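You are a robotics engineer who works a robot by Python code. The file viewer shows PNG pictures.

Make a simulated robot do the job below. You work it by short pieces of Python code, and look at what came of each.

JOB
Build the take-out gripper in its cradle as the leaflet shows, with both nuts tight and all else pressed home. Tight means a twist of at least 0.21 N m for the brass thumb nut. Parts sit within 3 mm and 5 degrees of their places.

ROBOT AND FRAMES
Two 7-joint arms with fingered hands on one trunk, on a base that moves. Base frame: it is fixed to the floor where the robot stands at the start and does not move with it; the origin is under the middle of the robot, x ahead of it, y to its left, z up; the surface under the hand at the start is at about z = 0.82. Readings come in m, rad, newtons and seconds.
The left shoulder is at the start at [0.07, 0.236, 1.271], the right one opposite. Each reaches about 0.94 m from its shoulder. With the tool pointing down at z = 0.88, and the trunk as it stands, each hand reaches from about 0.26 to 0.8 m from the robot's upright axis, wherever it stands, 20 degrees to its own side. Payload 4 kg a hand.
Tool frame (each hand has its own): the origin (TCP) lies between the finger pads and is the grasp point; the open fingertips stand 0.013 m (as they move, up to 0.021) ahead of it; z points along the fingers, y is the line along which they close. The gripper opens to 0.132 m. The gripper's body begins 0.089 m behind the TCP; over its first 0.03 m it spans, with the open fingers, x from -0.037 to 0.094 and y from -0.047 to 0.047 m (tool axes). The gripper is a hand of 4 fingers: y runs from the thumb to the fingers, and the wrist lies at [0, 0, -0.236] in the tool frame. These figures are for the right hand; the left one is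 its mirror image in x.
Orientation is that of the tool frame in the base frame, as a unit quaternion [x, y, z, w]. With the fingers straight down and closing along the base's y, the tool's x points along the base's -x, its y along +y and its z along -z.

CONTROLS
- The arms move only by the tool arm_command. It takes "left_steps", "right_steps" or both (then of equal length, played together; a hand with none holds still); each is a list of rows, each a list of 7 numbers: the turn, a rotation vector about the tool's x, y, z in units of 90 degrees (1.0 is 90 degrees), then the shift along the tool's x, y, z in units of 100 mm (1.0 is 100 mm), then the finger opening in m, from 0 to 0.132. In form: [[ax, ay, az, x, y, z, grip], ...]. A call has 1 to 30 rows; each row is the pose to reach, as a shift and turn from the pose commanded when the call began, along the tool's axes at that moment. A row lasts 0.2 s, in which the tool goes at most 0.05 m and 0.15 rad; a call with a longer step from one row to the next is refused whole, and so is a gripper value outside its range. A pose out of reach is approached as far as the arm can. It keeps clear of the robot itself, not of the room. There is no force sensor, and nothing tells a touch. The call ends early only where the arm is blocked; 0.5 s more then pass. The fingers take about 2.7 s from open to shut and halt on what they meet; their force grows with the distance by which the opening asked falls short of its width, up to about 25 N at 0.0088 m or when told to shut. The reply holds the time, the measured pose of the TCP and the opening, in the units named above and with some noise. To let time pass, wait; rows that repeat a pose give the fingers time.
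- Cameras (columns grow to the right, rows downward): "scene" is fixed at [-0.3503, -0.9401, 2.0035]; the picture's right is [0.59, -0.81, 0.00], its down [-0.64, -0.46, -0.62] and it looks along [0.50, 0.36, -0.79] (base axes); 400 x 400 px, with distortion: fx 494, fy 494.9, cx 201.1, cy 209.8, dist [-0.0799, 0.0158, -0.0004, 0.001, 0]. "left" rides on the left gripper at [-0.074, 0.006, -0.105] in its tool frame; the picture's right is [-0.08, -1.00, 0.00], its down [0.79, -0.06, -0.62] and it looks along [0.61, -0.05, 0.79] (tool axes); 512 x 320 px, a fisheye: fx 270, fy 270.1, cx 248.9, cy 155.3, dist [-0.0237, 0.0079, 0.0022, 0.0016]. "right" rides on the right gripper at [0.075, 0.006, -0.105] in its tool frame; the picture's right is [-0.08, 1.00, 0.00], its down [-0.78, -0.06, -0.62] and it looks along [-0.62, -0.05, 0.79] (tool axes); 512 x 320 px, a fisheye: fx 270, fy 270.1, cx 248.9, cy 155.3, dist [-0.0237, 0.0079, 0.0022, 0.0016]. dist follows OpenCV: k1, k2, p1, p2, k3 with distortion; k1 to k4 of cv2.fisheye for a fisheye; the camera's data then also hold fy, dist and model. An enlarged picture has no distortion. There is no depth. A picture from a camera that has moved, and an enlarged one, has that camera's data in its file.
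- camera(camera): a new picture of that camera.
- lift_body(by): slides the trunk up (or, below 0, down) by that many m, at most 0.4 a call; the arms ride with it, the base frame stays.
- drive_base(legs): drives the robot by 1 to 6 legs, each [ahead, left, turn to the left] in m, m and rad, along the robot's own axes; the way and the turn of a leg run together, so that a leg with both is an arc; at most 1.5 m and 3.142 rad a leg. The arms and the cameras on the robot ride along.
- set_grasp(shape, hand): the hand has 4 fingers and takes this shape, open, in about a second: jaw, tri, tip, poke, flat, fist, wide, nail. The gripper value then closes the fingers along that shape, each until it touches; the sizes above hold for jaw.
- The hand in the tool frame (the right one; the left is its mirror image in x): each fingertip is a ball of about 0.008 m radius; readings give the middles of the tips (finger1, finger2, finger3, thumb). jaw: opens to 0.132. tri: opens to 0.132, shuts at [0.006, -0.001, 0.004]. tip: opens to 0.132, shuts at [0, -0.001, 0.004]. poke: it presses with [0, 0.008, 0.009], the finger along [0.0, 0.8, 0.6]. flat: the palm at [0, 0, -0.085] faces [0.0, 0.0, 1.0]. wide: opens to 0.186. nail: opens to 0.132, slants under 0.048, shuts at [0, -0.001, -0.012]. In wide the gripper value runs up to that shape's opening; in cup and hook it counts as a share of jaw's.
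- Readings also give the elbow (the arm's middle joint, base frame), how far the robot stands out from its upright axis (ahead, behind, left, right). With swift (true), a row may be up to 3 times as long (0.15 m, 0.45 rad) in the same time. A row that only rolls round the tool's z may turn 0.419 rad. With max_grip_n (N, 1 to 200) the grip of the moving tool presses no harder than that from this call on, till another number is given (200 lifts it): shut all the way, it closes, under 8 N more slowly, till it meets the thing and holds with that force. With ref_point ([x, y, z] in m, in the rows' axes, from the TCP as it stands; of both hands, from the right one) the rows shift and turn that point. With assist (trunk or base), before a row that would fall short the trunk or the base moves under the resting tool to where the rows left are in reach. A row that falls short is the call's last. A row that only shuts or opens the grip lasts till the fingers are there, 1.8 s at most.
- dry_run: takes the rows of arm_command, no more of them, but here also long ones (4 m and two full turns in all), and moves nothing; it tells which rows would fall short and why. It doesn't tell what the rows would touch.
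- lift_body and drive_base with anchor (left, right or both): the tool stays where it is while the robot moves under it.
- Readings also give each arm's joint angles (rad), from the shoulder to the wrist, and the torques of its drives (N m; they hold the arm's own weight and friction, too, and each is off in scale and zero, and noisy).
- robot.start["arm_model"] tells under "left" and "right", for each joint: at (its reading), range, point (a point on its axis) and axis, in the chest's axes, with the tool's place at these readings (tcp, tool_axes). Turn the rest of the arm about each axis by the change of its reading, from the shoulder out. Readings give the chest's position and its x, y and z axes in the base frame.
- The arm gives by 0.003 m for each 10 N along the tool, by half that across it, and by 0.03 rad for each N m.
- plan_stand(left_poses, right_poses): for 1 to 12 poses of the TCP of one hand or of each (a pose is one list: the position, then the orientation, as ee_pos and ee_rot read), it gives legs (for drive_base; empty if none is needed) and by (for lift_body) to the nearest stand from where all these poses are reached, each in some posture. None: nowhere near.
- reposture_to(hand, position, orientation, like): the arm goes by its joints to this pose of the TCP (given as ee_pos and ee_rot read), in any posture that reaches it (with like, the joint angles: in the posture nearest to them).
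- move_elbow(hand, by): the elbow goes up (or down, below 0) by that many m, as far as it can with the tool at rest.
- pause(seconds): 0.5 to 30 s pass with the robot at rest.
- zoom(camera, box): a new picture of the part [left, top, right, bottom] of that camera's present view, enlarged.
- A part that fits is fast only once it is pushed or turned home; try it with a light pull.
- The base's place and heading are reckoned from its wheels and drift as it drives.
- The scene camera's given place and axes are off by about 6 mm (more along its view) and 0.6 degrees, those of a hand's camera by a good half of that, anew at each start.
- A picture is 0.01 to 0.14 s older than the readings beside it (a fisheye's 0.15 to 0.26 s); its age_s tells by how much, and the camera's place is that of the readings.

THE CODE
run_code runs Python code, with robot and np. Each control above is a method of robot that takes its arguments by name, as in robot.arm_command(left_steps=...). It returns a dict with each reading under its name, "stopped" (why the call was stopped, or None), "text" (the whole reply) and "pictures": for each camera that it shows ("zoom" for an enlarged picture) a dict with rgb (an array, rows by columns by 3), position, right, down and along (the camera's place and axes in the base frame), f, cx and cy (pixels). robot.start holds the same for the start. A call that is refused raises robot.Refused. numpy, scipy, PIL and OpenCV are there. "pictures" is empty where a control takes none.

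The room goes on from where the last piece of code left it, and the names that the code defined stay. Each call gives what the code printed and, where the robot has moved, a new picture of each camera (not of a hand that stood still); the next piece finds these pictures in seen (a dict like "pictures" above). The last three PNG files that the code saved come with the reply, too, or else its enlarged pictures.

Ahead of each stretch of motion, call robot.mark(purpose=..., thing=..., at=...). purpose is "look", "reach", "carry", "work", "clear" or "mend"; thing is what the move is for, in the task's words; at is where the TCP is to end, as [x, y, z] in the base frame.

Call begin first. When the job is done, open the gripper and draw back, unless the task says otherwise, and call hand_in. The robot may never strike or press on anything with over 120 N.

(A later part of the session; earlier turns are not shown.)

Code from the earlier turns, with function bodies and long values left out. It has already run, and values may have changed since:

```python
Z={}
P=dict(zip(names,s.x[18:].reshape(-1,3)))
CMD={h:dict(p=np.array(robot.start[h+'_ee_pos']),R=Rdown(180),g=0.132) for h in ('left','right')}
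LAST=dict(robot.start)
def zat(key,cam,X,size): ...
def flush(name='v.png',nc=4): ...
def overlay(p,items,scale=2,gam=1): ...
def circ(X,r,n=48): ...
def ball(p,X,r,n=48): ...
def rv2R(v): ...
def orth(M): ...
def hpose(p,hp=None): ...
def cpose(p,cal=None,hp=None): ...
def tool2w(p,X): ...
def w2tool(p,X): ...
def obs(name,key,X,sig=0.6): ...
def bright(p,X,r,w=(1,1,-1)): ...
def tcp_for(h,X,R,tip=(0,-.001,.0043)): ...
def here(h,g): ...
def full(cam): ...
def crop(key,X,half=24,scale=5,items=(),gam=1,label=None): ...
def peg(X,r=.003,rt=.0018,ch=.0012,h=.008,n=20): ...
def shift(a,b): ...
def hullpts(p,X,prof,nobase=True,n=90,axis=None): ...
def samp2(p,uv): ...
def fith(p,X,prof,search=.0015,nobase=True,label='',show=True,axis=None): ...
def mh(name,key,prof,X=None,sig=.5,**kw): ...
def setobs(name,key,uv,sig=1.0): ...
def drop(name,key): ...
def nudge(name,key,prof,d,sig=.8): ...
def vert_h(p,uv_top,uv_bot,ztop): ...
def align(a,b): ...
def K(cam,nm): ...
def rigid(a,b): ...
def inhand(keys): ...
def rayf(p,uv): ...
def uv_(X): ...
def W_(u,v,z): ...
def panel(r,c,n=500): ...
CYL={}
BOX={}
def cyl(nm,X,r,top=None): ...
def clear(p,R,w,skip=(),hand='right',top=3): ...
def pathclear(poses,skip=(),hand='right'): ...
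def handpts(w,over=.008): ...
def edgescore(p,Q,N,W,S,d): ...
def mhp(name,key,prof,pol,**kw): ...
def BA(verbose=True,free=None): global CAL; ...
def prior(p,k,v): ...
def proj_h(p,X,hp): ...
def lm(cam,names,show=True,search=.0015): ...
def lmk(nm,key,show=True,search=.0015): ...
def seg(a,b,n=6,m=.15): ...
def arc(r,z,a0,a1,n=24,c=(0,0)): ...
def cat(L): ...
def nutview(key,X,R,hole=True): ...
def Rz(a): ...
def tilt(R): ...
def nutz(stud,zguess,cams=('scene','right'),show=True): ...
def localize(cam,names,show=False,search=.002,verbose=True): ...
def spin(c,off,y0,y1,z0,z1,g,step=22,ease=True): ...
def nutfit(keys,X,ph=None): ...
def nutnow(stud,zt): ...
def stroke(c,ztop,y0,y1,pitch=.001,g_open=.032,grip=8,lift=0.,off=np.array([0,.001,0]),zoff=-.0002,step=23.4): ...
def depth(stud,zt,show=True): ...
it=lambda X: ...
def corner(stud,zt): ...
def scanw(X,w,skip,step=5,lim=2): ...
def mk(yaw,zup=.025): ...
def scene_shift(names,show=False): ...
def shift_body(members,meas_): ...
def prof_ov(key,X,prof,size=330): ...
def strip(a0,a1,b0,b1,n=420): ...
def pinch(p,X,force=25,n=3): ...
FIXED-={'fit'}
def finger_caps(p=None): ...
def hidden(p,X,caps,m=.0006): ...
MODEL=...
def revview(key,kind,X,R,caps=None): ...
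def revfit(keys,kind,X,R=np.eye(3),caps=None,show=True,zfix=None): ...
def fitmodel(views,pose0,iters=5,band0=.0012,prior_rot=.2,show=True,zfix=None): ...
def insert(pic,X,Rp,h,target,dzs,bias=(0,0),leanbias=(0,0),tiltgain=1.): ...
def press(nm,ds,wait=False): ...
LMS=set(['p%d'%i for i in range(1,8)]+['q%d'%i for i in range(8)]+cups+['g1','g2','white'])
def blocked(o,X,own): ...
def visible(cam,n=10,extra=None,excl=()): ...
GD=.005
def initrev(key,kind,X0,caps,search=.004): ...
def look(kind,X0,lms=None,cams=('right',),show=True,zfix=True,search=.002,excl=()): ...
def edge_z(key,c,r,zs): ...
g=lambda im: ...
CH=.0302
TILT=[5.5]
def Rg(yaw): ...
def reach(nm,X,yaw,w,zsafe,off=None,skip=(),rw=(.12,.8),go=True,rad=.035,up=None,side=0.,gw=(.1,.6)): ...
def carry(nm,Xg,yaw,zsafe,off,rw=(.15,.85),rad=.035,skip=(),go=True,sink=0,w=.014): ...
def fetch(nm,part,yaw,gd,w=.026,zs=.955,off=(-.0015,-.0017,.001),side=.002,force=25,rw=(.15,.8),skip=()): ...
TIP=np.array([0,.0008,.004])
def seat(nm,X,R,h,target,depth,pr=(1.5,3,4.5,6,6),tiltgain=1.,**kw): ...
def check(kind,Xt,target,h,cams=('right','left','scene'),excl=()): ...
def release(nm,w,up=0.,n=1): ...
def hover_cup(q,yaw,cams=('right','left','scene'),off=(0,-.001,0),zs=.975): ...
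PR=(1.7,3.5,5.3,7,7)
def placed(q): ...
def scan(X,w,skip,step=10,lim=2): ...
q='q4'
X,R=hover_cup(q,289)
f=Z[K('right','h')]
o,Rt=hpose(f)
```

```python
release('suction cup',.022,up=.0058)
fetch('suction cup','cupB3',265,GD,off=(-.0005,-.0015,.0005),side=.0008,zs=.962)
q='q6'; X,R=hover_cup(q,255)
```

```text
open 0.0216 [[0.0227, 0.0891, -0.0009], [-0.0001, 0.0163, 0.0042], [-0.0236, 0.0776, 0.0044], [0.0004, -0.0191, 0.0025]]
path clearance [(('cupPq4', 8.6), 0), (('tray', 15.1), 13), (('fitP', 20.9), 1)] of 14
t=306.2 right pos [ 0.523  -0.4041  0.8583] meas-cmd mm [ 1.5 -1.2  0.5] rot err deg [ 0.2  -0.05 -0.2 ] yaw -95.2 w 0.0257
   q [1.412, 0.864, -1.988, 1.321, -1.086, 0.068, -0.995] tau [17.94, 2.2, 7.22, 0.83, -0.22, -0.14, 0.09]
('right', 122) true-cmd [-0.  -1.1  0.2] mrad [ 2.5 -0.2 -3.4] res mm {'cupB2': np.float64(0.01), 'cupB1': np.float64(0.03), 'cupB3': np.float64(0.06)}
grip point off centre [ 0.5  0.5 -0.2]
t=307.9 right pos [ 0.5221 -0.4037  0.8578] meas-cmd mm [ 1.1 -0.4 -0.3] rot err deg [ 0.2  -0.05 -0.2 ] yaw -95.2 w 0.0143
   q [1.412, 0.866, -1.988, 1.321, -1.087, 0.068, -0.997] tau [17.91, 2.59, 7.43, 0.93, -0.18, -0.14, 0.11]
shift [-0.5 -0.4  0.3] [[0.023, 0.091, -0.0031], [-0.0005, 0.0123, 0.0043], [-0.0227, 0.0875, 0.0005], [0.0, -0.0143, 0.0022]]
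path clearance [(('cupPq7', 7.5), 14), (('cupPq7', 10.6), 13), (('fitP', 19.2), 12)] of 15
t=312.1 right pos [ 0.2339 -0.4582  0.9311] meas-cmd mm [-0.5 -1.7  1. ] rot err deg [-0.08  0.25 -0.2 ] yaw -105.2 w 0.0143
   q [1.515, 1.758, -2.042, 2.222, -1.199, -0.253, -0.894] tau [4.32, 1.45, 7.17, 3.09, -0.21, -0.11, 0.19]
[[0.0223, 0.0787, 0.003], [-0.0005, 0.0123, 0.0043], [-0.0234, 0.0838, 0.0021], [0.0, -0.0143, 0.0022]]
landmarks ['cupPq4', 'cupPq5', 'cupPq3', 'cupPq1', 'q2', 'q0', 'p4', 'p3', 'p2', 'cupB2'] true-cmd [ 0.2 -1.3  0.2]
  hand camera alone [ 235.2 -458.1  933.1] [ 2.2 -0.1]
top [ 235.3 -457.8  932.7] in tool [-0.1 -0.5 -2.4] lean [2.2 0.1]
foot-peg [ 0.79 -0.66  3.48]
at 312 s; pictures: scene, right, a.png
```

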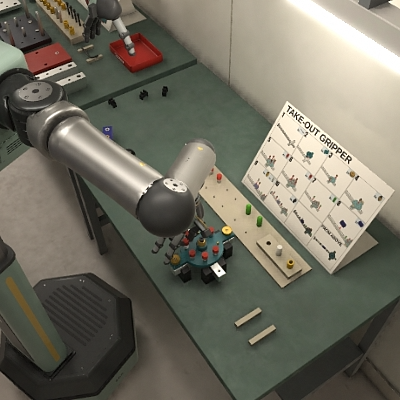

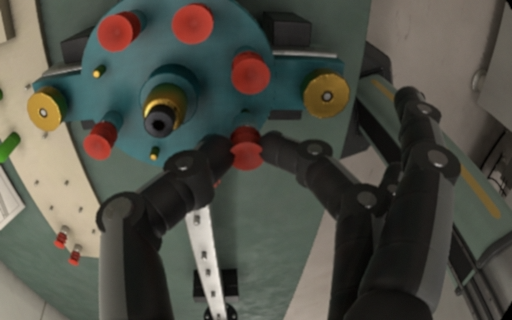

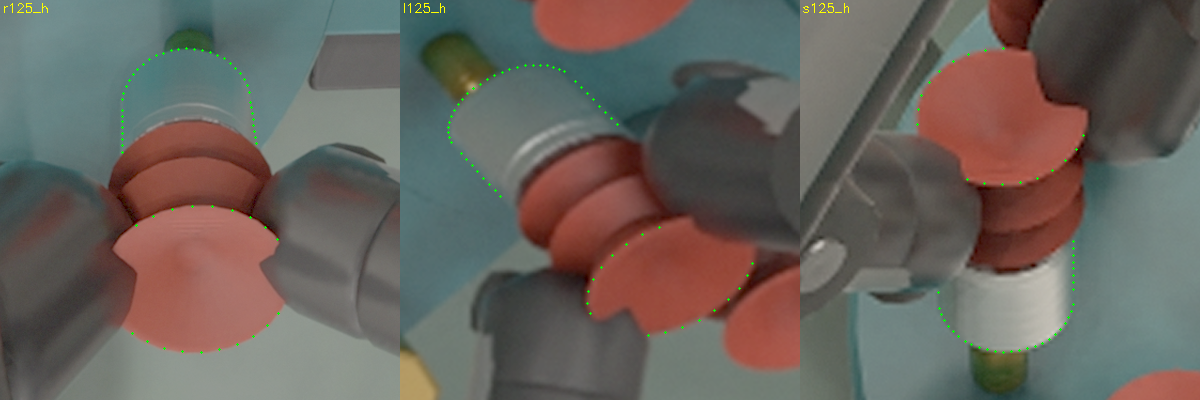

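```python
seat('suction cup',X,R,CH,P[q],.009,pr=PR)
check('cup',(0.0002,0,-.0035),P[q]-[0,0,.009],CH,excl=(q,)); flush('a.png',3); placed(q); TIP=np.array([0,.0001,.004])
```

```text
correct [-0.79  0.66  0.  ] turn [ 0.1 -2.2  0. ]
t=313.9 right pos [ 0.2329 -0.4572  0.9193] meas-cmd mm [ 0.4 -1.3  1.9] rot err deg [ 0.08  0.04 -0.14] yaw -105.1 w 0.0142
   q [1.491, 1.784, -2.075, 2.222, -1.107, -0.291, -0.946] tau [3.12, 1.06, 7.19, 2.91, 0.24, -0.27, 0.14]
give 1.0 mm
t=315.0 right pos [ 0.2331 -0.4566  0.9164] meas-cmd mm [ 0.6 -0.7  6. ] rot err deg [-0.01 -0.03  0.02] yaw -105.0 w 0.0145
   q [1.484, 1.773, -2.08, 2.213, -1.091, -0.295, -0.951] tau [1.7, 0.17, 4.43, 2.16, 0.99, 0.1, 0.09]
[[0.0223, 0.0787, 0.003], [0.0003, 0.0134, 0.0049], [-0.0234, 0.0838, 0.0021], [0.0007, -0.015, 0.0029]]
give 5.1 mm
landmarks ['cupPq4', 'cupPq5', 'cupPq3', 'cupPq1', 'q2', 'p5', 'p4', 'p3', 'p2', 'cupB2'] true-cmd [ 0.6 -1.1  5.9]
  hand camera alone [ 233.3 -456.9  919.8] [0. 0.]
top [ 233.2 -457.   920.1] in tool [ 0.   0.1 -3.8] lean [-0.   0.3]
foot-seat [-0.1  0.  -0.2]
at 315 s; pictures: scene, right, a.png
```

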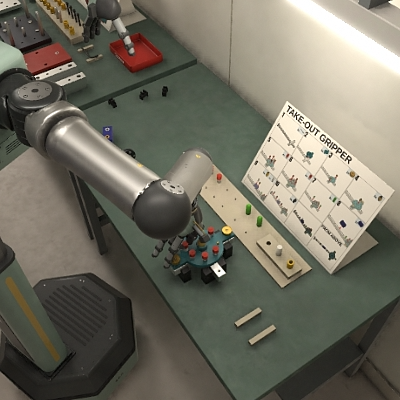

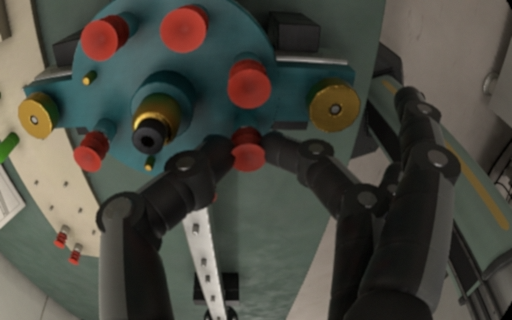

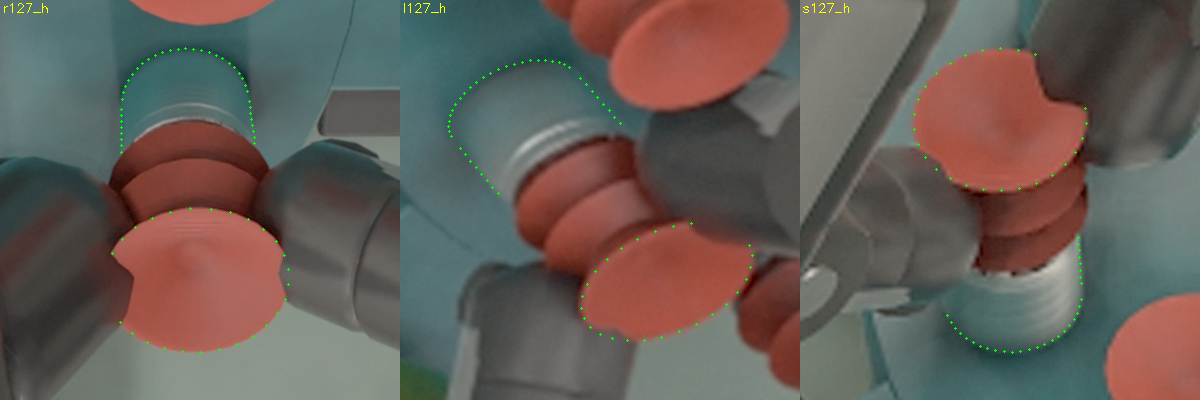

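```python
release('suction cup',.022,up=.0058)
fetch('suction cup','cupB2',210,GD,off=(-.0003,-.0013,.0005),side=.0008,zs=.962)
q='q0'; X,R=hover_cup(q,165)
```

```text
open 0.0231 [[0.023, 0.0883, -0.0025], [-0.0009, 0.0187, 0.0047], [-0.0231, 0.0881, -0.001], [-0.0001, -0.0197, 0.0031]]
path clearance [(('cupPq6', 9.7), 0), (('tray', 15.2), 13), (('cupB1', 19.2), 12)] of 14
t=320.0 right pos [ 0.5369 -0.362   0.8584] meas-cmd mm [ 0.6 -0.5  0.5] rot err deg [-0.04  0.2   0.06] yaw -149.9 w 0.0249
   q [1.365, 0.836, -1.915, 1.33, -1.058, 0.056, -0.01] tau [17.88, 2.62, 7.61, 0.68, 0.03, -0.01, 0.09]
('right', 129) true-cmd [ 0.4 -0.9  0.3] mrad [-0.2  3.9  1.7] res mm {'cupB2': np.float64(0.01)}
grip point off centre [ 0.8  0.  -0.2]
t=321.7 right pos [ 0.5366 -0.3623  0.8587] meas-cmd mm [ 1.  -0.4  0.6] rot err deg [-0.04  0.2   0.06] yaw -149.9 w 0.0131
   q [1.365, 0.838, -1.913, 1.332, -1.059, 0.056, -0.01] tau [18.21, 2.53, 7.93, 1.25, -0.08, -0.1, 0.16]
shift [-0.7 -0.4  0.2] [[0.0229, 0.0899, -0.0025], [0.0003, 0.0132, 0.005], [-0.0226, 0.0887, -0.0018], [-0.0011, -0.0154, 0.0023]]
path clearance [(('cupPq1', 7.8), 13), (('cupPq1', 10.9), 12), (('fitP', 20.4), 11)] of 14
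t=325.7 right pos [ 0.2963 -0.4551  0.9313] meas-cmd mm [-0.1 -0.4  1.1] rot err deg [ 0.11 -0.12  0.05] yaw 165.0 w 0.013
   q [1.363, 1.689, -1.861, 2.136, -1.08, -0.176, 0.641] tau [5.7, 4.55, 7.65, 2.92, 0.03, -0.09, 0.13]
[[0.0233, 0.0848, 0.0017], [0.0003, 0.0132, 0.005], [-0.0226, 0.0808, 0.0026], [-0.0011, -0.0154, 0.0023]]
landmarks ['cupPq6', 'cupPq7', 'cupPq5', 'cupPq4', 'cupPq3', 'q2', 'p5', 'p7', 'p3'] true-cmd [ 0.7 -0.8  0.4]
  hand camera alone [ 297.9 -455.9  933.4] [-0.4 -0.2]
top [ 298.7 -456.2  932.3] in tool [-1.7 -0.2 -1.7] lean [-0.1 -0.5]
foot-peg [ 2.2  -0.69  3.06]
at 326 s; pictures: scene, right, a.png
```

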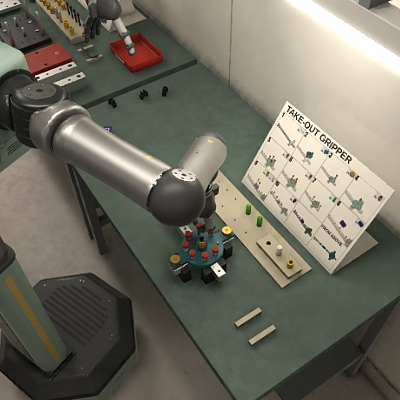

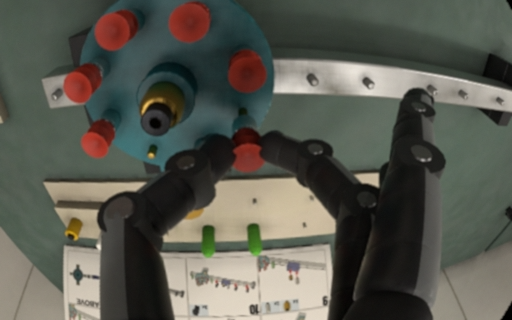

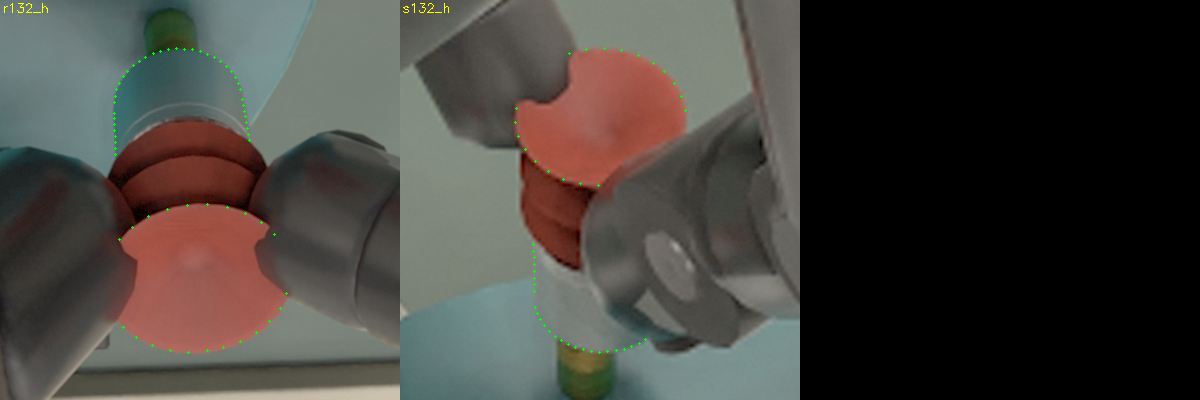

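```python
f=Z[K('right','h')]; o,Rt=hpose(f); o=o-(X-R[:,2]*CH-P[q])-[0,0,.0105]
for dy in (-3,0,3): print(dy,clear(o,Rz(dy)@Rt,.014,(q,)),clear(o,Rz(dy)@Rt,.022,(q,)))
seat('suction cup',X,R,CH,P[q],.009,pr=PR)
check('cup',(-.0015,0,-.003),P[q]-[0,0,.009],CH,excl=(q,)); flush('a.png',3); placed(q)
```

```text
-3 [('fitP', 2.2), ('fitPb', 3.7), ('cupPq1', 6.2)] [('fitP', 1.0), ('fitPb', 1.7), ('hub', 5.4)]
0 [('fitP', 3.6), ('fitPb', 4.6), ('cupPq1', 5.1)] [('fitP', 2.7), ('fitPb', 2.8), ('cupPq1', 4.7)]
3 [('cupPq1', 3.9), ('fitP', 5.2), ('fitPb', 5.6)] [('cupPq1', 3.3), ('fitPb', 4.0), ('fitP', 4.4)]
correct [-2.2   0.69  0.  ] turn [-0.5  0.1  0. ]
t=327.5 right pos [ 0.2947 -0.4558  0.9193] meas-cmd mm [ 0.4 -2.1  1.4] rot err deg [-0.07  0.22  0.17] yaw 165.2 w 0.013
   q [1.337, 1.669, -1.881, 2.124, -1.044, -0.202, 0.639] tau [5.36, 4.79, 7.35, 2.75, -0.11, -0.36, 0.13]
give 0.4 mm
t=328.7 right pos [ 0.294  -0.4547  0.918 ] meas-cmd mm [-0.3 -1.   7.1] rot err deg [-0.33  0.03 -0.06] yaw 164.9 w 0.0136
   q [1.332, 1.665, -1.883, 2.117, -1.033, -0.204, 0.635] tau [2.85, 2.61, 4.48, 0.92, 0.83, -0.51, 0.08]
[[0.0233, 0.0848, 0.0017], [-0.0002, 0.0132, 0.0034], [-0.0226, 0.0808, 0.0026], [-0.0005, -0.0146, 0.0024]]
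give 6.1 mm
landmarks ['cupPq6', 'cupPq7', 'cupPq5', 'cupPq4', 'cupPq3', 'p6', 'p5', 'p7', 'p3', 'g1'] true-cmd [ 0.5 -1.1  6.5]
  hand camera alone [ 296.3 -455.2  920.4] [-0.7  0.2]
top [ 296.4 -455.3  920.2] in tool [-1.6  0.2 -2.9] lean [-0.9 -0. ]
foot-seat [ 0.3 -0.  -0. ]
at 329 s; pictures: scene, right, a.png
```

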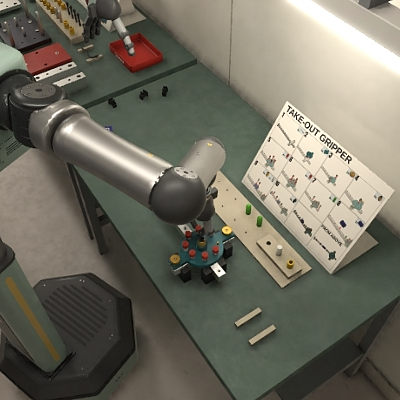

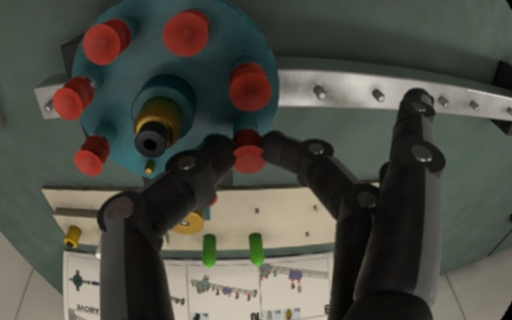

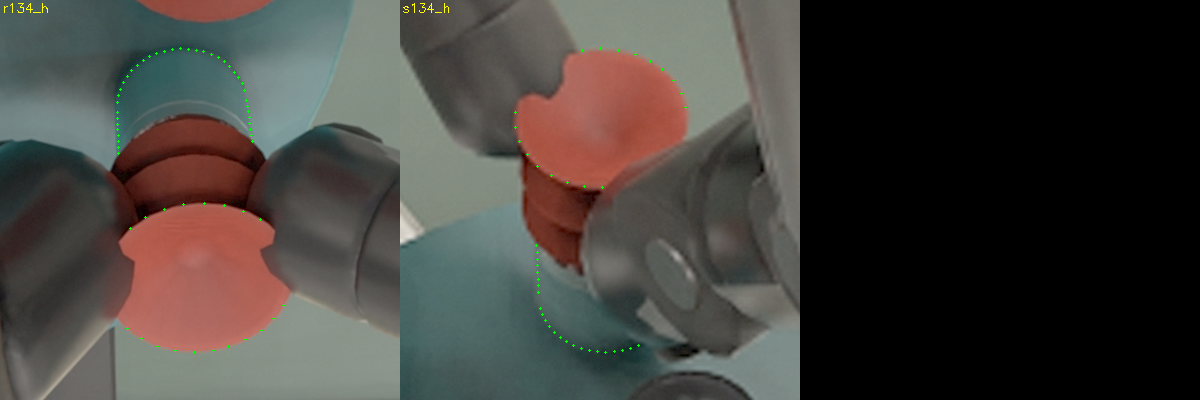

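```python
release('suction cup',.022,up=.0065)
fetch('suction cup','cupB1',105,GD,off=(.0003,-.001,.0008),side=.0008,zs=.962)
q='q2'; X,R=hover_cup(q,75)
```

```text
open 0.0223 [[0.0233, 0.0963, -0.0061], [0.0001, 0.0186, 0.0048], [-0.0227, 0.0971, -0.008], [-0.0006, -0.0207, 0.0032]]
path clearance [(('cupPq0', 11.0), 0), (('tray', 15.2), 13), (('tray', 23.1), 12)] of 14
t=333.9 right pos [ 0.5509 -0.3192  0.8555] meas-cmd mm [-0.   0.5 -2.1] rot err deg [-0.13  0.23  0.04] yaw 105.0 w 0.0257
   q [1.309, 0.817, -1.827, 1.449, -1.031, -0.155, 1.925] tau [18.3, 3.44, 8.07, 2.19, 0.24, -0.32, 0.13]
('right', 136) true-cmd [-0.2 -1.  -1.1] mrad [-2.2  3.4  0. ] res mm {'cupB1': np.float64(0.05)}
grip point off centre [-0.1  0.6 -1.8]
t=335.5 right pos [ 0.5496 -0.3202  0.8582] meas-cmd mm [-1.8 -0.5 -1.3] rot err deg [-0.13  0.23  0.04] yaw 105.0 w 0.0135
   q [1.311, 0.819, -1.826, 1.45, -1.035, -0.154, 1.927] tau [18.33, 2.47, 8.24, 1.79, 0.15, -0.2, 0.12]
shift [0.5 0.  1.9] [[0.0225, 0.0873, 0.0004], [-0.0002, 0.0142, 0.0035], [-0.0233, 0.0881, -0.0022], [-0.0003, -0.013, 0.0028]]
path clearance [(('cupPq3', 7.7), 14), (('cupPq3', 11.1), 13), (('fitP', 21.5), 12)] of 15
t=339.7 right pos [ 0.2977 -0.5188  0.9303] meas-cmd mm [-0.2 -1.2  0.1] rot err deg [-0.05  0.09  0.11] yaw 75.1 w 0.0135
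   q [1.302, 1.761, -1.817, 2.065, -1.021, -0.227, 2.068] tau [4.94, 5.76, 7.82, 2.61, 0.15, -0.26, 0.12]
[[0.0225, 0.0873, 0.0004], [-0.0002, 0.0142, 0.0035], [-0.0229, 0.0795, 0.0052], [-0.0003, -0.013, 0.0028]]
landmarks ['cupPq0', 'cupPq1', 'cupPq7', 'cupPq6', 'cupPq5', 'g2'] true-cmd [ 0.5 -1.2 -0.3]
  hand camera alone [ 299.6 -519.1  932.7] [-0.2  0.3]
top [ 299.4 -519.4  932.5] in tool [-0.3  1.3 -2.5] lean [-0.4  0. ]
foot-peg [ 1.32 -0.7   3.25]
at 340 s; pictures: scene, right, a.png
```

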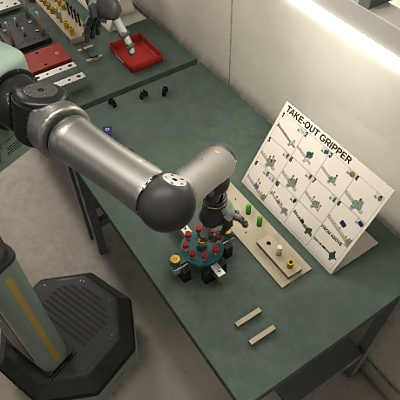

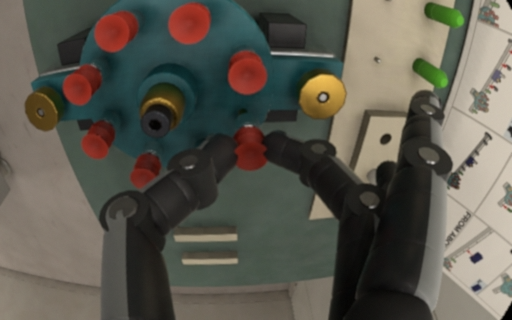

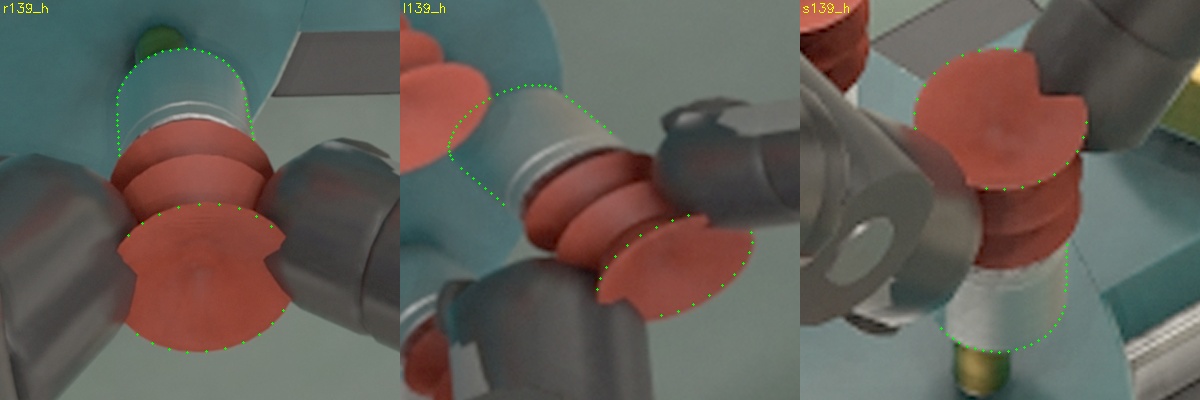

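```python
seat('suction cup',X,R,CH,P[q],.009,pr=PR)
check('cup',(-.0003,.0013,-.0035),P[q]-[0,0,.009],CH,excl=(q,)); flush('a.png',3); placed(q)
BOX['beam']=(-100,420,-12.5,12.5,879.3)
for k in ('g1','g2'): print(k,end='  '); scan(P[k]-[0,0,.013],.025,(k,),10,4)
for k in ('p6','p7'): print(k,end='  '); scan(P[k]+[0,0,-.008+.0395-.014],.025,(k,),10,4)
for nm in ('g1','g2'):
    zat('tl','left',P[nm]-[0,0,.018],.035); zat('ts','scene',P[nm]-[0,0,.018],.035); 
    X_,R_=revfit(['tl','ts'],'g',P[nm],show=False); print(nm,(X_-P[nm])*1000,tilt(R_))
print([edge_z('s0_b2',P[k],.0029,np.arange(.876,.883,.00005)) for k in ('p5','p6')],P['p6'])
```

```text
correct [-1.32  0.7   0.  ] turn [0.  0.4 0. ]
t=341.7 right pos [ 0.2966 -0.518   0.9191] meas-cmd mm [-0.2 -1.1  1.4] rot err deg [-0.05 -0.03 -0.05] yaw 75.0 w 0.0135
   q [1.283, 1.738, -1.838, 2.046, -0.986, -0.237, 2.068] tau [4.57, 5.23, 7.82, 2.14, 0.32, -0.13, 0.13]
give 1.3 mm
t=343.0 right pos [ 0.2964 -0.5177  0.9173] meas-cmd mm [-0.4 -0.8  6.6] rot err deg [-0.14 -0.1  -0.05] yaw 74.9 w 0.0136
   q [1.276, 1.733, -1.841, 2.037, -0.974, -0.237, 2.061] tau [2.05, 3.97, 4.59, 2.0, 0.68, -0.07, 0.08]
[[0.0225, 0.0873, 0.0004], [-0.0002, 0.0142, 0.0035], [-0.0229, 0.0795, 0.0052], [-0.0001, -0.0131, 0.0022]]
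give 6.5 mm
landmarks ['cupPq0', 'cupPq1', 'cupPq7', 'cupPq6', 'cupPq5', 'g2'] true-cmd [ 0.5 -1.   5.5]
  hand camera alone [ 298.5 -518.7  919.8] [0.  0.9]
top [ 298.2 -518.7  920.1] in tool [-0.5  1.4 -3.8] lean [-0.2 -0. ]
foot-seat [ 0.1  0.  -0.1]
g1  0:6.6 10:10.3 130:11.2 140:5.9 180:6.7 190:12.1 200:16.6 210:16.6 220:16.6 230:16.6 240:16.6 250:10.9 260:5.9 270:14.6 280:5.9 290:9.4 300:16.3 310:9.7 320:6.4 330:5.6 340:4.6 350:6.0
g2  0:6.7 10:10.3 130:9.6 140:6.4 150:5.6 160:4.6 170:6.0 180:6.6 190:10.6 200:16.6 210:16.6 220:10.5 280:5.9 290:10.9 300:10.9 310:4.4 320:5.4
p6  50:11.1 60:17.1 70:17.1 80:17.0 90:14.3 100:8.4 220:8.7 230:14.6 240:17.4 250:17.5 260:17.3 270:10.0
p7  30:4.4 40:10.2 50:16.1 60:17.1 70:17.2 80:17.0 90:9.8 230:12.8 240:17.6 250:17.7 260:17.6 270:14.6 280:8.7
g1 [-0.2924  0.1955  0.1463] [0.2 0.5]
g2 [-0.2624  0.2081  0.1755] [0.3 0.5]
[np.float64(877.7), np.float64(878.05)] [ 0.2949 -0.4092  0.8872]
at 343 s; pictures: scene, right, a.png
```

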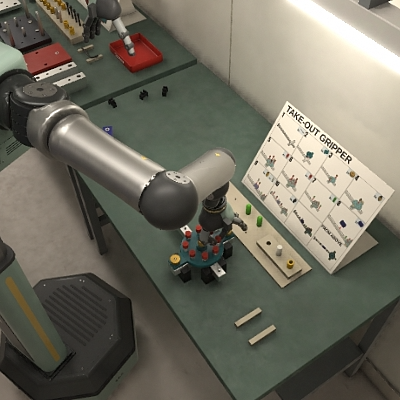

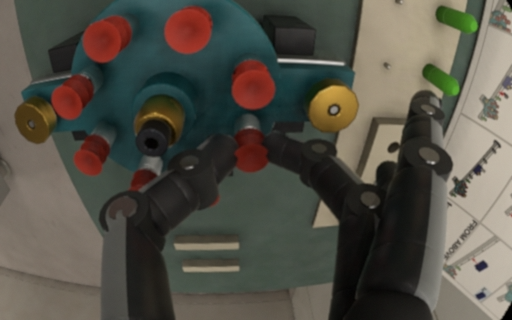

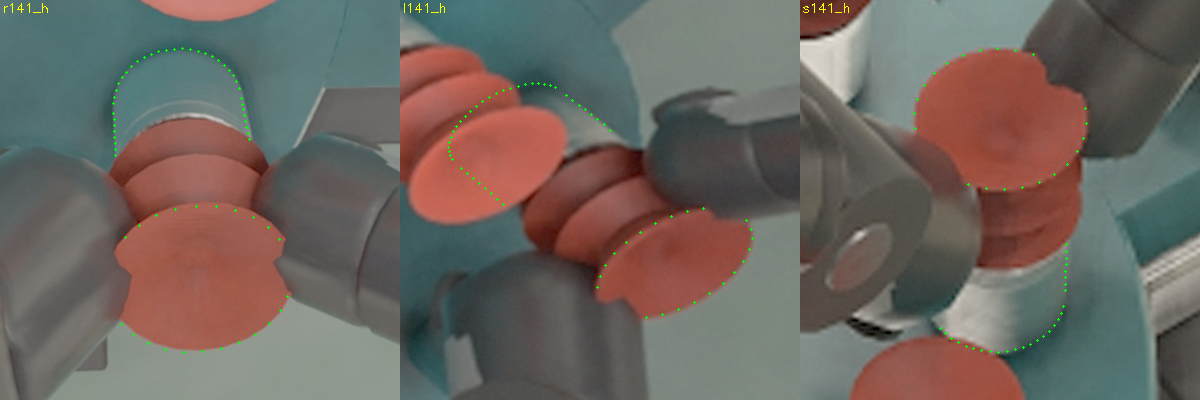

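```python
release('suction cup',.022,up=.0065); TILT[0]=3.5; GG=.013; GH=.0395
fetch('green pin','g1',130,GG,w=.025,off=(.0003,-.001,0),side=.0008,zs=.955)
def hover(nm,kind,tgt,yaw,gd,zs=.975,gap=.003,off=(.0004,-.001,.0003),cams=('right','left','scene'),skip=(),excl=(),sink=.012):
    h=MODEL[kind]['h']; r=carry(nm,tgt+[0,0,gap+h-gd-.0005],yaw,zs,off,sink=sink,skip=skip)
    X,R=look(kind,(0,.0005,.004-gd-.001),cams=cams,zfix=False,excl=excl); print('foot-target',np.round((X-R[:,2]*h-tgt)*1000,2)); flush('a.png',3); return X,R
q='p6'; X,R=hover('green pin','g',P[q],80,GG,zs=.955,skip=(q,),excl=(q,))
```

```text
open 0.0215 [[0.023, 0.0895, -0.0007], [-0.0009, 0.0186, 0.0058], [-0.0224, 0.082, 0.002], [0.0006, -0.0184, 0.0031]]
path clearance [(('cupPq2', 8.9), 0), (('leaflet', 11.3), 12), (('g2', 14.4), 11)] of 13
t=347.8 right pos [ 0.4817 -0.5055  0.8592] meas-cmd mm [ 1.3  0.4 -0.6] rot err deg [ 0.03  0.23 -0.2 ] yaw 129.8 w 0.0246
   q [1.314, 1.173, -1.878, 1.405, -0.962, 0.014, 1.121] tau [13.8, 5.42, 7.89, 1.39, 0.21, -0.24, 0.18]
('right', 143) true-cmd [ 0.3 -0.1  0.3] mrad [-0.3  4.7 -1.4] res mm {'g1': np.float64(0.04), 'white': np.float64(0.06)}
grip point off centre [-0.7 -0.6  0.3]
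t=349.5 right pos [ 0.4807 -0.5071  0.8602] meas-cmd mm [ 0.3 -0.4  0.7] rot err deg [ 0.03  0.23 -0.2 ] yaw 129.8 w 0.012
   q [1.312, 1.173, -1.878, 1.401, -0.96, 0.016, 1.117] tau [14.01, 4.66, 7.81, 1.1, 0.09, -0.1, 0.14]
shift [-0.  -0.9 -0.3] [[0.0231, 0.091, -0.0031], [-0.0001, 0.0133, 0.005], [-0.023, 0.0903, -0.0021], [0.0002, -0.0137, 0.0031]]
path clearance [(('cupPq7', 20.5), 11), (('leaflet', 20.7), 0), (('cupPq7', 21.8), 10)] of 12
t=352.9 right pos [ 0.2957 -0.4084  0.9209] meas-cmd mm [ 1.5 -0.2  1. ] rot err deg [0.23 0.14 0.26] yaw 80.3 w 0.012
   q [1.223, 1.578, -1.817, 2.26, -1.038, -0.4, 2.316] tau [6.81, 5.65, 6.64, 3.27, 0.05, -0.19, 0.13]
[[0.0235, 0.0786, 0.004], [-0.0001, 0.0133, 0.005], [-0.0233, 0.0769, 0.0033], [0.0002, -0.0137, 0.0031]]
landmarks ['p5', 'cupPq0', 'cupPq1', 'cupPq2', 'cupPq4', 'cupPq3'] true-cmd [ 0.7 -1.4  0.9]
  hand camera alone [ 295.3 -410.6  930.8] [-0.3 -2.2]
top [ 295.9 -410.2  930.6] in tool [-0.4  1.7 -9.7] lean [ 0.7 -1.3]
foot-target [ 0.47 -0.09  3.93]
at 353 s; pictures: scene, right, a.png
```

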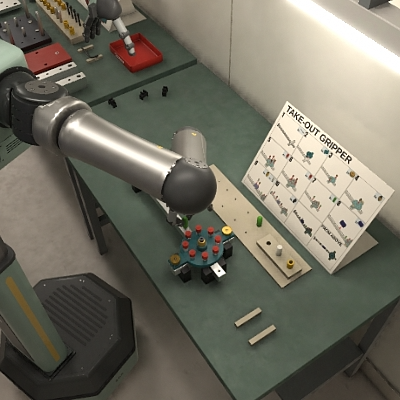

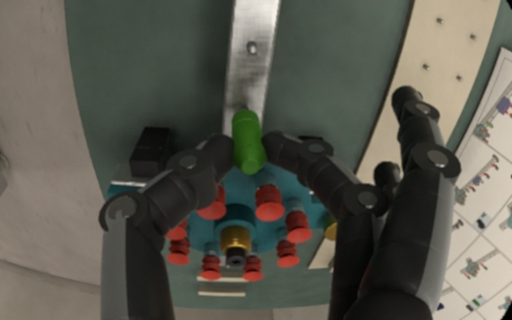

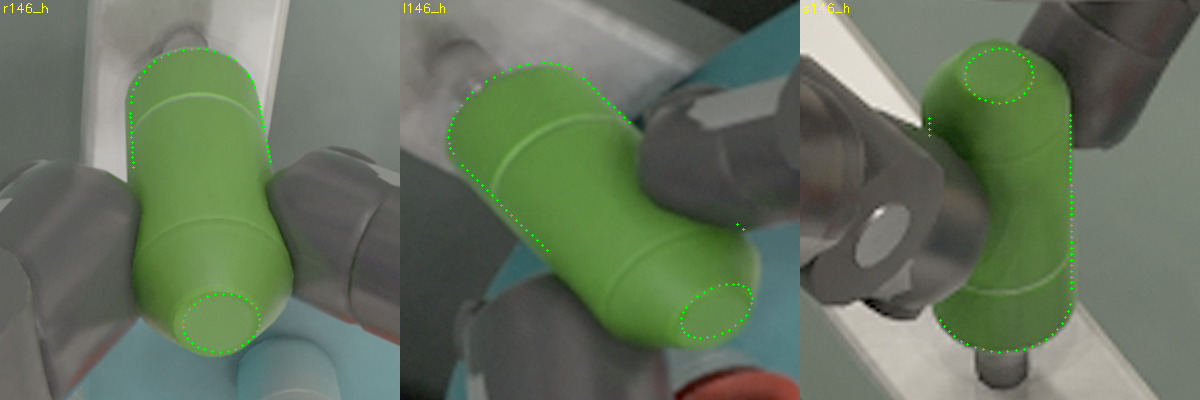

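```python
for rr in (.0077,.0078,.0079,.008):
    sc=[]
    for key,Xp,Rp in (('tl',P['g2'],np.eye(3)),('ts',P['g2'],np.eye(3))):
        sc.append(fith(Z[key],Xp-[0,0,.008],[(rr,0),(rr,-.0315)],search=.0006,show=False)[1])
    print(rr,np.round(sc,2))
MODEL['g'].update(side=[(.00785,-.008,-.038)],near=[(.0078,-.0393)])
X_,R_=revfit(['tl','ts'],'g',P['g2'],show=False); print((X_-P['g2'])*1000,tilt(R_))
X,R=look('g',(0,.0005,-.0097),cams=('right','left','scene'),zfix=False,excl=(q,)); print('foot-target',np.round((X-R[:,2]*GH-P[q])*1000,2)); flush('a.png',3)
```

```text
0.0077 [5.65 5.56]
0.0078 [5.99 6.1 ]
0.0079 [6.06 6.41]
0.008 [5.9  6.42]
[-0.0068 -0.0445  0.3057] [0.1 0.5]
landmarks ['p5', 'cupPq0', 'cupPq1', 'cupPq2', 'cupPq4', 'cupPq3'] true-cmd [ 0.7 -1.4  0.9]
  hand camera alone [ 295.2 -410.8  930.5] [ 0.1 -1.9]
top [ 295.4 -410.   931.4] in tool [ -0.3   1.2 -10.6] lean [ 0.3 -1.2]
foot-target [0.24 0.05 4.73]
at 353 s; pictures: a.png
```

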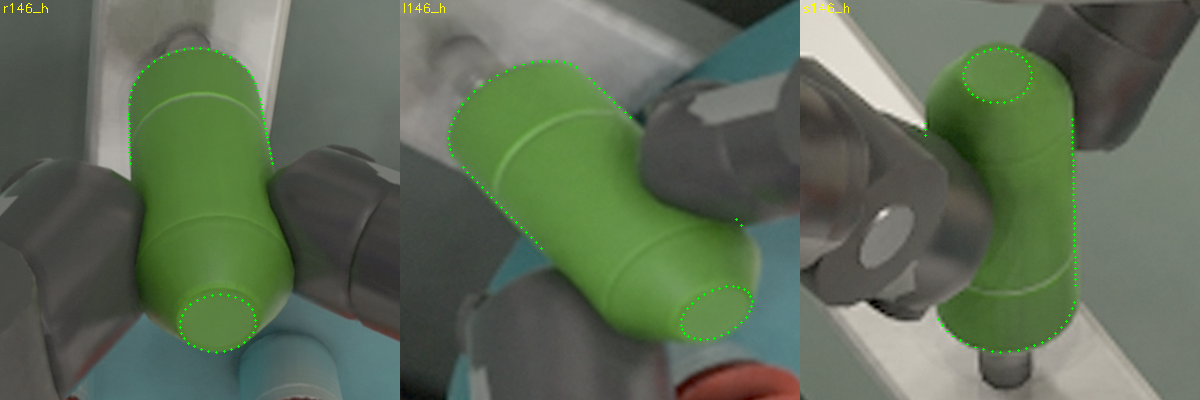

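```python
seat('green pin',X,R,GH,P[q],.009,pr=PR,leanbias=(.1,.3))
X,R=check('g',(-.0003,.0012,-.0115),P[q]-[0,0,.009],GH,excl=(q,)); flush('a.png',3)
```

```text
correct [-0.31 -0.26  0.  ] turn [-1.5 -0.2  0. ]
t=354.9 right pos [ 0.295  -0.4077  0.9112] meas-cmd mm [ 1.2 -0.   5.4] rot err deg [ 0.05 -0.17  0.06] yaw 80.0 w 0.0128
   q [1.196, 1.548, -1.831, 2.25, -1.014, -0.456, 2.323] tau [4.23, 6.04, 4.53, 2.17, -0.13, -0.17, 0.1]
give 4.3 mm
Traceback (most recent call last):
  File "code116", line 2, in <module>
    seat('green pin',X,R,GH,P[q],.009,pr=PR,leanbias=(.1,.3))
    ~~~~^^^^^^^^^^^^^^^^^^^^^^^^^^^^^^^^^^^^^^^^^^^^^^^^^^^^^
  File "code101", line 7, in seat
    if give>3.6 or r.get('stopped'): raise RuntimeError('held up early')
                                     ^^^^^^^^^^^^^^^^^^^^^^^^^^^^^^^^^^^
RuntimeError: held up early
at 355 s; pictures: scene, right
```

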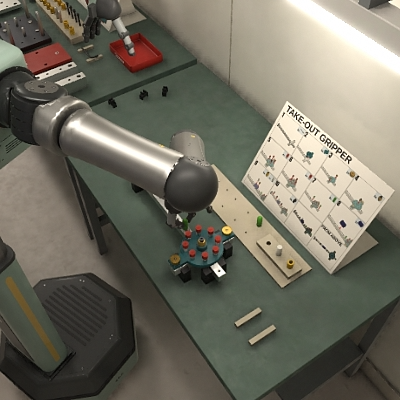

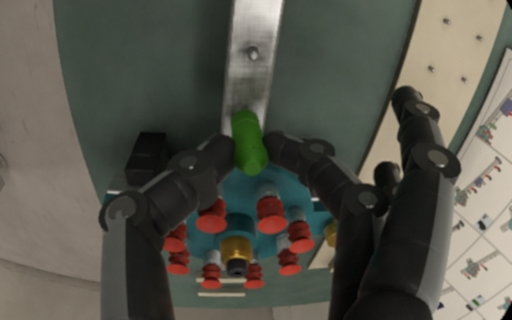

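```python
X,R=check('g',(-.0003,.0012,-.0115),P[q]-[0,0,.009],GH,excl=(q,)); flush('a.png',3)
o=[]
for cam in ('scene','left','right'):
    for k in ('p5','p4','p7'):
        if cam=='right' and k!='p5': continue
        zat('tmp',cam,P[k]-[0,0,.005],.03); o.append((cam,k,edge_z('tmp',P[k],.0029,np.arange(.876,.883,.00005))))
print(o)
```

```text
landmarks ['p5', 'cupPq0', 'cupPq1', 'cupPq2', 'cupPq4', 'cupPq3'] true-cmd [ 1.1 -1.3  4.5]
  hand camera alone [ 296.1 -409.3  921.9] [ 1.3 -1.1]
top [ 295.9 -409.1  921.5] in tool [ -0.2   1.8 -11.1] lean [ 1.2 -0.4]
foot-seat [0.2 0.4 3.8]
[('scene', 'p5', np.float64(878.55)), ('scene', 'p4', np.float64(883.0)), ('scene', 'p7', np.float64(878.35)), ('left', 'p5', np.float64(878.0)), ('left', 'p4', np.float64(878.05)), ('left', 'p7', np.float64(876.0)), ('right', 'p5', np.float64(878.2))]
at 355 s; pictures: a.png
```

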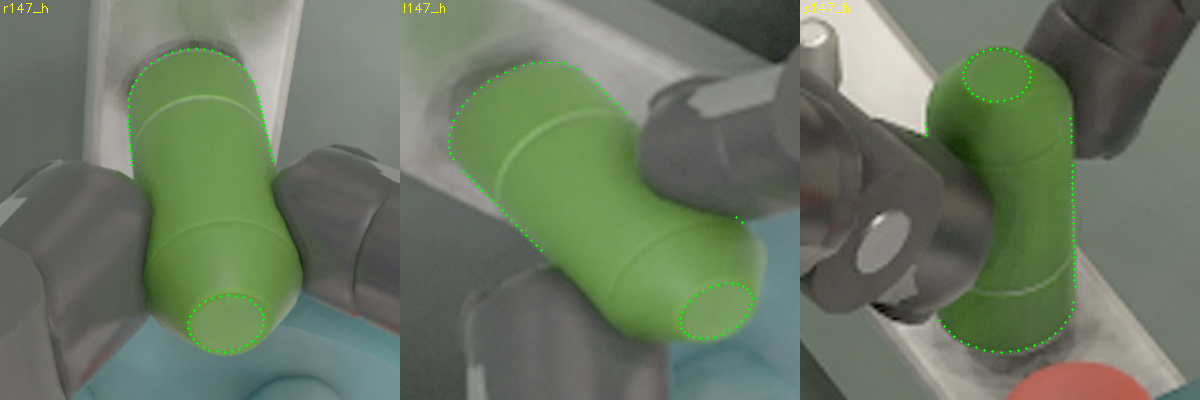

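```python
press('green pin',(1.5,3,4.5,6,7.5,7.5))
X,R=check('g',(-.0003,.0018,-.012),P[q]-[0,0,.009],GH,excl=(q,)); flush('a.png',3)
```

```text
t=356.2 right pos [ 0.2941 -0.4091  0.9061] meas-cmd mm [ 0.3 -1.4  7.8] rot err deg [ 0.05 -0.17  0.06] yaw 80.0 w 0.0127
   q [1.183, 1.539, -1.836, 2.238, -0.997, -0.463, 2.318] tau [2.67, 5.0, 2.95, 1.81, 0.29, -0.06, 0.12]
[[0.0235, 0.0786, 0.004], [-0.0001, 0.013, 0.0041], [-0.0233, 0.0769, 0.0033], [0.0003, -0.0136, 0.0019]]
landmarks ['p5', 'cupPq7', 'cupPq0', 'cupPq2', 'cupPq4', 'cupPq3'] true-cmd [ 0.8 -1.3  7.6]
  hand camera alone [ 295.6 -409.2  918. ] [ 0.6 -1.4]
top [ 295.5 -408.8  917.5] in tool [ -0.    1.7 -11.5] lean [ 0.5 -0. ]
foot-seat [ 0.2  0.4 -0.2]
at 356 s; pictures: scene, right, a.png
```

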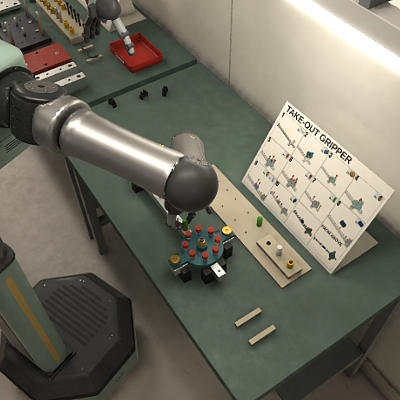

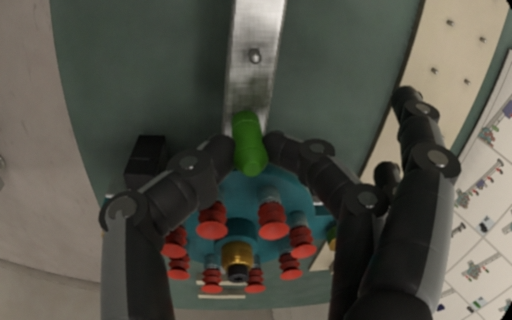

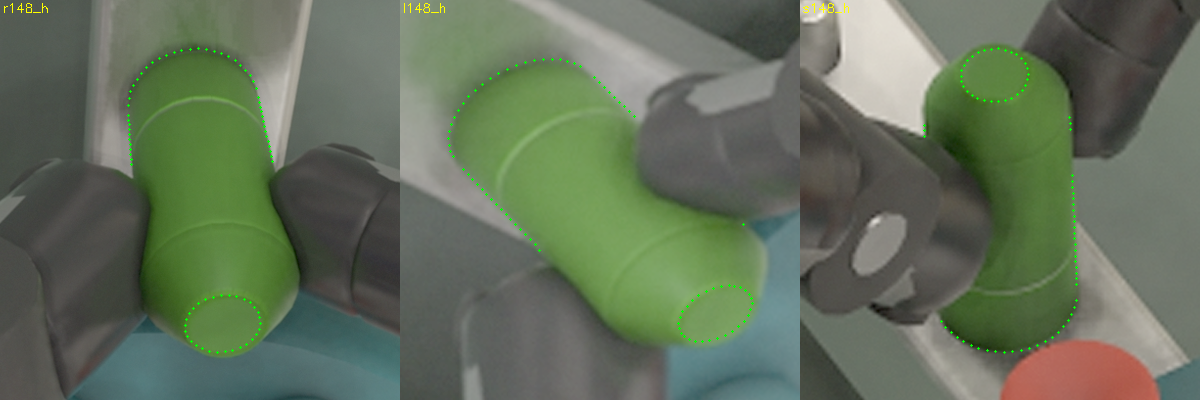

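```python
def placed_g(q):
    k='gP'+q; P[k]=np.r_[P[q][:2],.9176]; cyl(k,P[k],8); CYL.pop(q,None); LMS.discard(q); LMS.add(k); FIXED.add(k)
placed_g(q); scan(P['g2']-[0,0,.013],.025,('g2',),10,4)
release('green pin',.025,up=.0072)
fetch('green pin','g2',130,GG,w=.025,off=(.0003,-.0005,0),side=.0008,zs=.95)
q='p7'; X,R=hover('green pin','g',P[q],75,GG,zs=.95,skip=(q,),excl=(q,))
```

```text
0:11.0 10:9.4 130:11.3 140:17.0 150:17.0 160:17.0 170:17.0 180:17.0 190:17.0 200:17.0 210:17.0 220:10.4 280:5.8 290:9.5 300:9.5 320:5.0 330:9.5 350:9.5
open 0.0255 [[0.0234, 0.1007, -0.0106], [-0.0001, 0.0195, 0.0048], [-0.023, 0.1013, -0.011], [0.0002, -0.0216, 0.0036]]
path clearance [(('gPp6', 6.0), 0), (('leaflet', 11.3), 11), (('leaflet', 15.2), 10)] of 12
t=361.0 right pos [ 0.4602 -0.559   0.8602] meas-cmd mm [-0.7 -1.5  0.4] rot err deg [-0.02 -0.13  0.15] yaw 130.2 w 0.0255
   q [1.237, 1.237, -1.815, 1.321, -0.946, 0.059, 0.977] tau [12.42, 6.74, 7.57, 0.75, 0.22, -0.15, 0.13]
('right', 150) true-cmd [-0.6 -0.7 -0.1] mrad [ 0.2 -2.4  4.2] res mm {'g2': np.float64(0.03)}
grip point off centre [-0.4  0.8 -0.1]
t=363.0 right pos [ 0.4615 -0.5582  0.8588] meas-cmd mm [-0.3 -0.9 -1.1] rot err deg [-0.02 -0.13  0.15] yaw 130.2 w 0.0122
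   q [1.237, 1.232, -1.813, 1.316, -0.948, 0.059, 0.977] tau [12.88, 6.5, 7.6, 0.97, 0.1, -0.1, 0.15]
shift [0.9 0.2 0.1] [[0.0233, 0.0826, 0.0024], [-0.0002, 0.0146, 0.0054], [-0.0218, 0.0881, -0.0018], [0.0001, -0.0129, 0.0034]]
path clearance [(('leaflet', 19.8), 0), (('cupPq3', 24.4), 12), (('cupPq3', 24.8), 8)] of 13
t=366.8 right pos [ 0.2355 -0.5668  0.9206] meas-cmd mm [ 1.3 -0.7  0.6] rot err deg [0.07 0.14 0.05] yaw 75.0 w 0.0121
   q [1.372, 1.93, -1.946, 2.007, -0.965, -0.178, 1.84] tau [1.78, 4.75, 7.72, 2.34, 0.09, -0.2, 0.17]
[[0.0227, 0.0786, 0.0036], [-0.0002, 0.0146, 0.0054], [-0.0227, 0.0769, 0.0041], [0.0001, -0.0129, 0.0034]]
landmarks ['cupPq4', 'cupPq3', 'cupPq2'] true-cmd [ 1.1 -1.2  0.5]
  hand camera alone [ 236.9 -569.   930.5] [ 1.7 -2.1]
top [ 237.  -568.4  931.1] in tool [ -0.6   2.6 -10.5] lean [ 1.7 -1.4]
foot-target [ 0.86 -0.23  4.3 ]
at 367 s; pictures: scene, right, a.png
```

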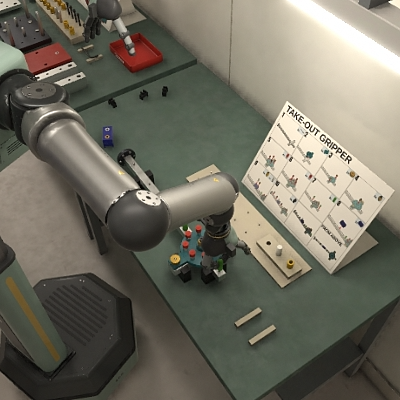

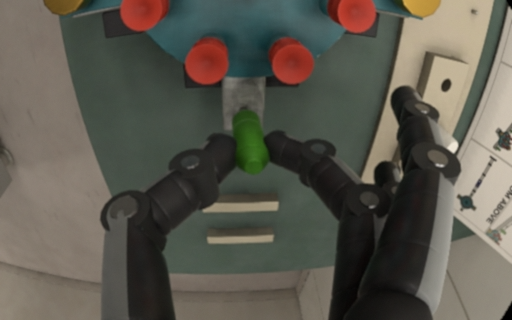

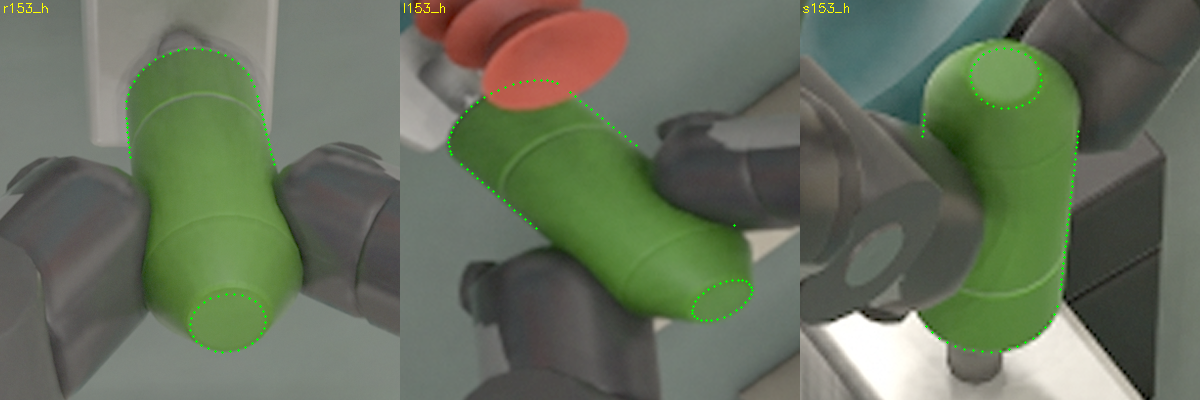

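```python
def seat(nm,X,R,h,target,depth,pr=(1.5,3,4.5,6,6),tiltgain=1.,lim=3.6,**kw):
    gap=((X-R[:,2]*h)[2]-target[2])*1000; z_free=(np.array(LAST['right_ee_pos'])-CMD['right']['p'])[2]*1000; tot=gap+depth*1000+.3
    ds=[min(.8,gap*.2),gap*.55,gap-.5,gap+1.2]; ds+=list(np.linspace(ds[-1],tot,max(2,int(np.ceil((tot-ds[-1])/2.2)))+1)[1:])
    r=insert(Z[K('right','h')],X,R,h,target,ds,tiltgain=tiltgain,**kw); give=(np.array(LAST['right_ee_pos'])-CMD['right']['p'])[2]*1000-z_free; print('give %.1f mm'%give)
    if give>lim or r.get('stopped'): raise RuntimeError('held up early')
    r=press(nm,pr); print('give %.1f mm'%((np.array(LAST['right_ee_pos'])-CMD['right']['p'])[2]*1000-z_free))
seat('green pin',X,R,GH,P[q],.009,pr=(1.5,3,4.5,6,7.5,7.5),leanbias=(.1,.3),lim=5.5)
X,R=check('g',(-.0006,.0026,-.0115),P[q]-[0,0,.009],GH,excl=(q,)); flush('a.png',3)
```

```text
correct [-0.93  0.03  0.  ] turn [-1.7 -1.6  0. ]
t=368.6 right pos [ 0.2331 -0.566   0.911 ] meas-cmd mm [ 0.7 -0.8  4.6] rot err deg [ 0.11 -0.23 -0.  ] yaw 75.0 w 0.0122
   q [1.36, 1.936, -1.991, 2.023, -0.88, -0.232, 1.826] tau [0.0, 3.98, 5.74, 1.53, 0.49, -0.23, 0.12]
give 4.0 mm
t=369.8 right pos [ 0.2338 -0.567   0.9067] meas-cmd mm [ 1.4 -1.8  7.8] rot err deg [-0.14 -0.28 -0.01] yaw 75.0 w 0.0128
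   q [1.354, 1.929, -2.007, 2.014, -0.857, -0.234, 1.822] tau [-0.9, 2.94, 4.39, 2.48, 0.39, 0.16, 0.1]
[[0.0227, 0.0786, 0.0036], [0.0007, 0.0142, 0.0039], [-0.0227, 0.0769, 0.0041], [0.0001, -0.0129, 0.0034]]
give 7.2 mm
landmarks ['cupPq5', 'cupPq4', 'cupPq3', 'cupPq2'] true-cmd [ 1.3 -1.   7. ]
  hand camera alone [ 235.  -567.2  917.6] [-0.1 -0.3]
top [ 234.9 -566.9  917.7] in tool [ -0.6   2.5 -11.6] lean [-0.1  0.4]
foot-seat [ 0.1  0.1 -0.1]
at 370 s; pictures: scene, right, a.png
```

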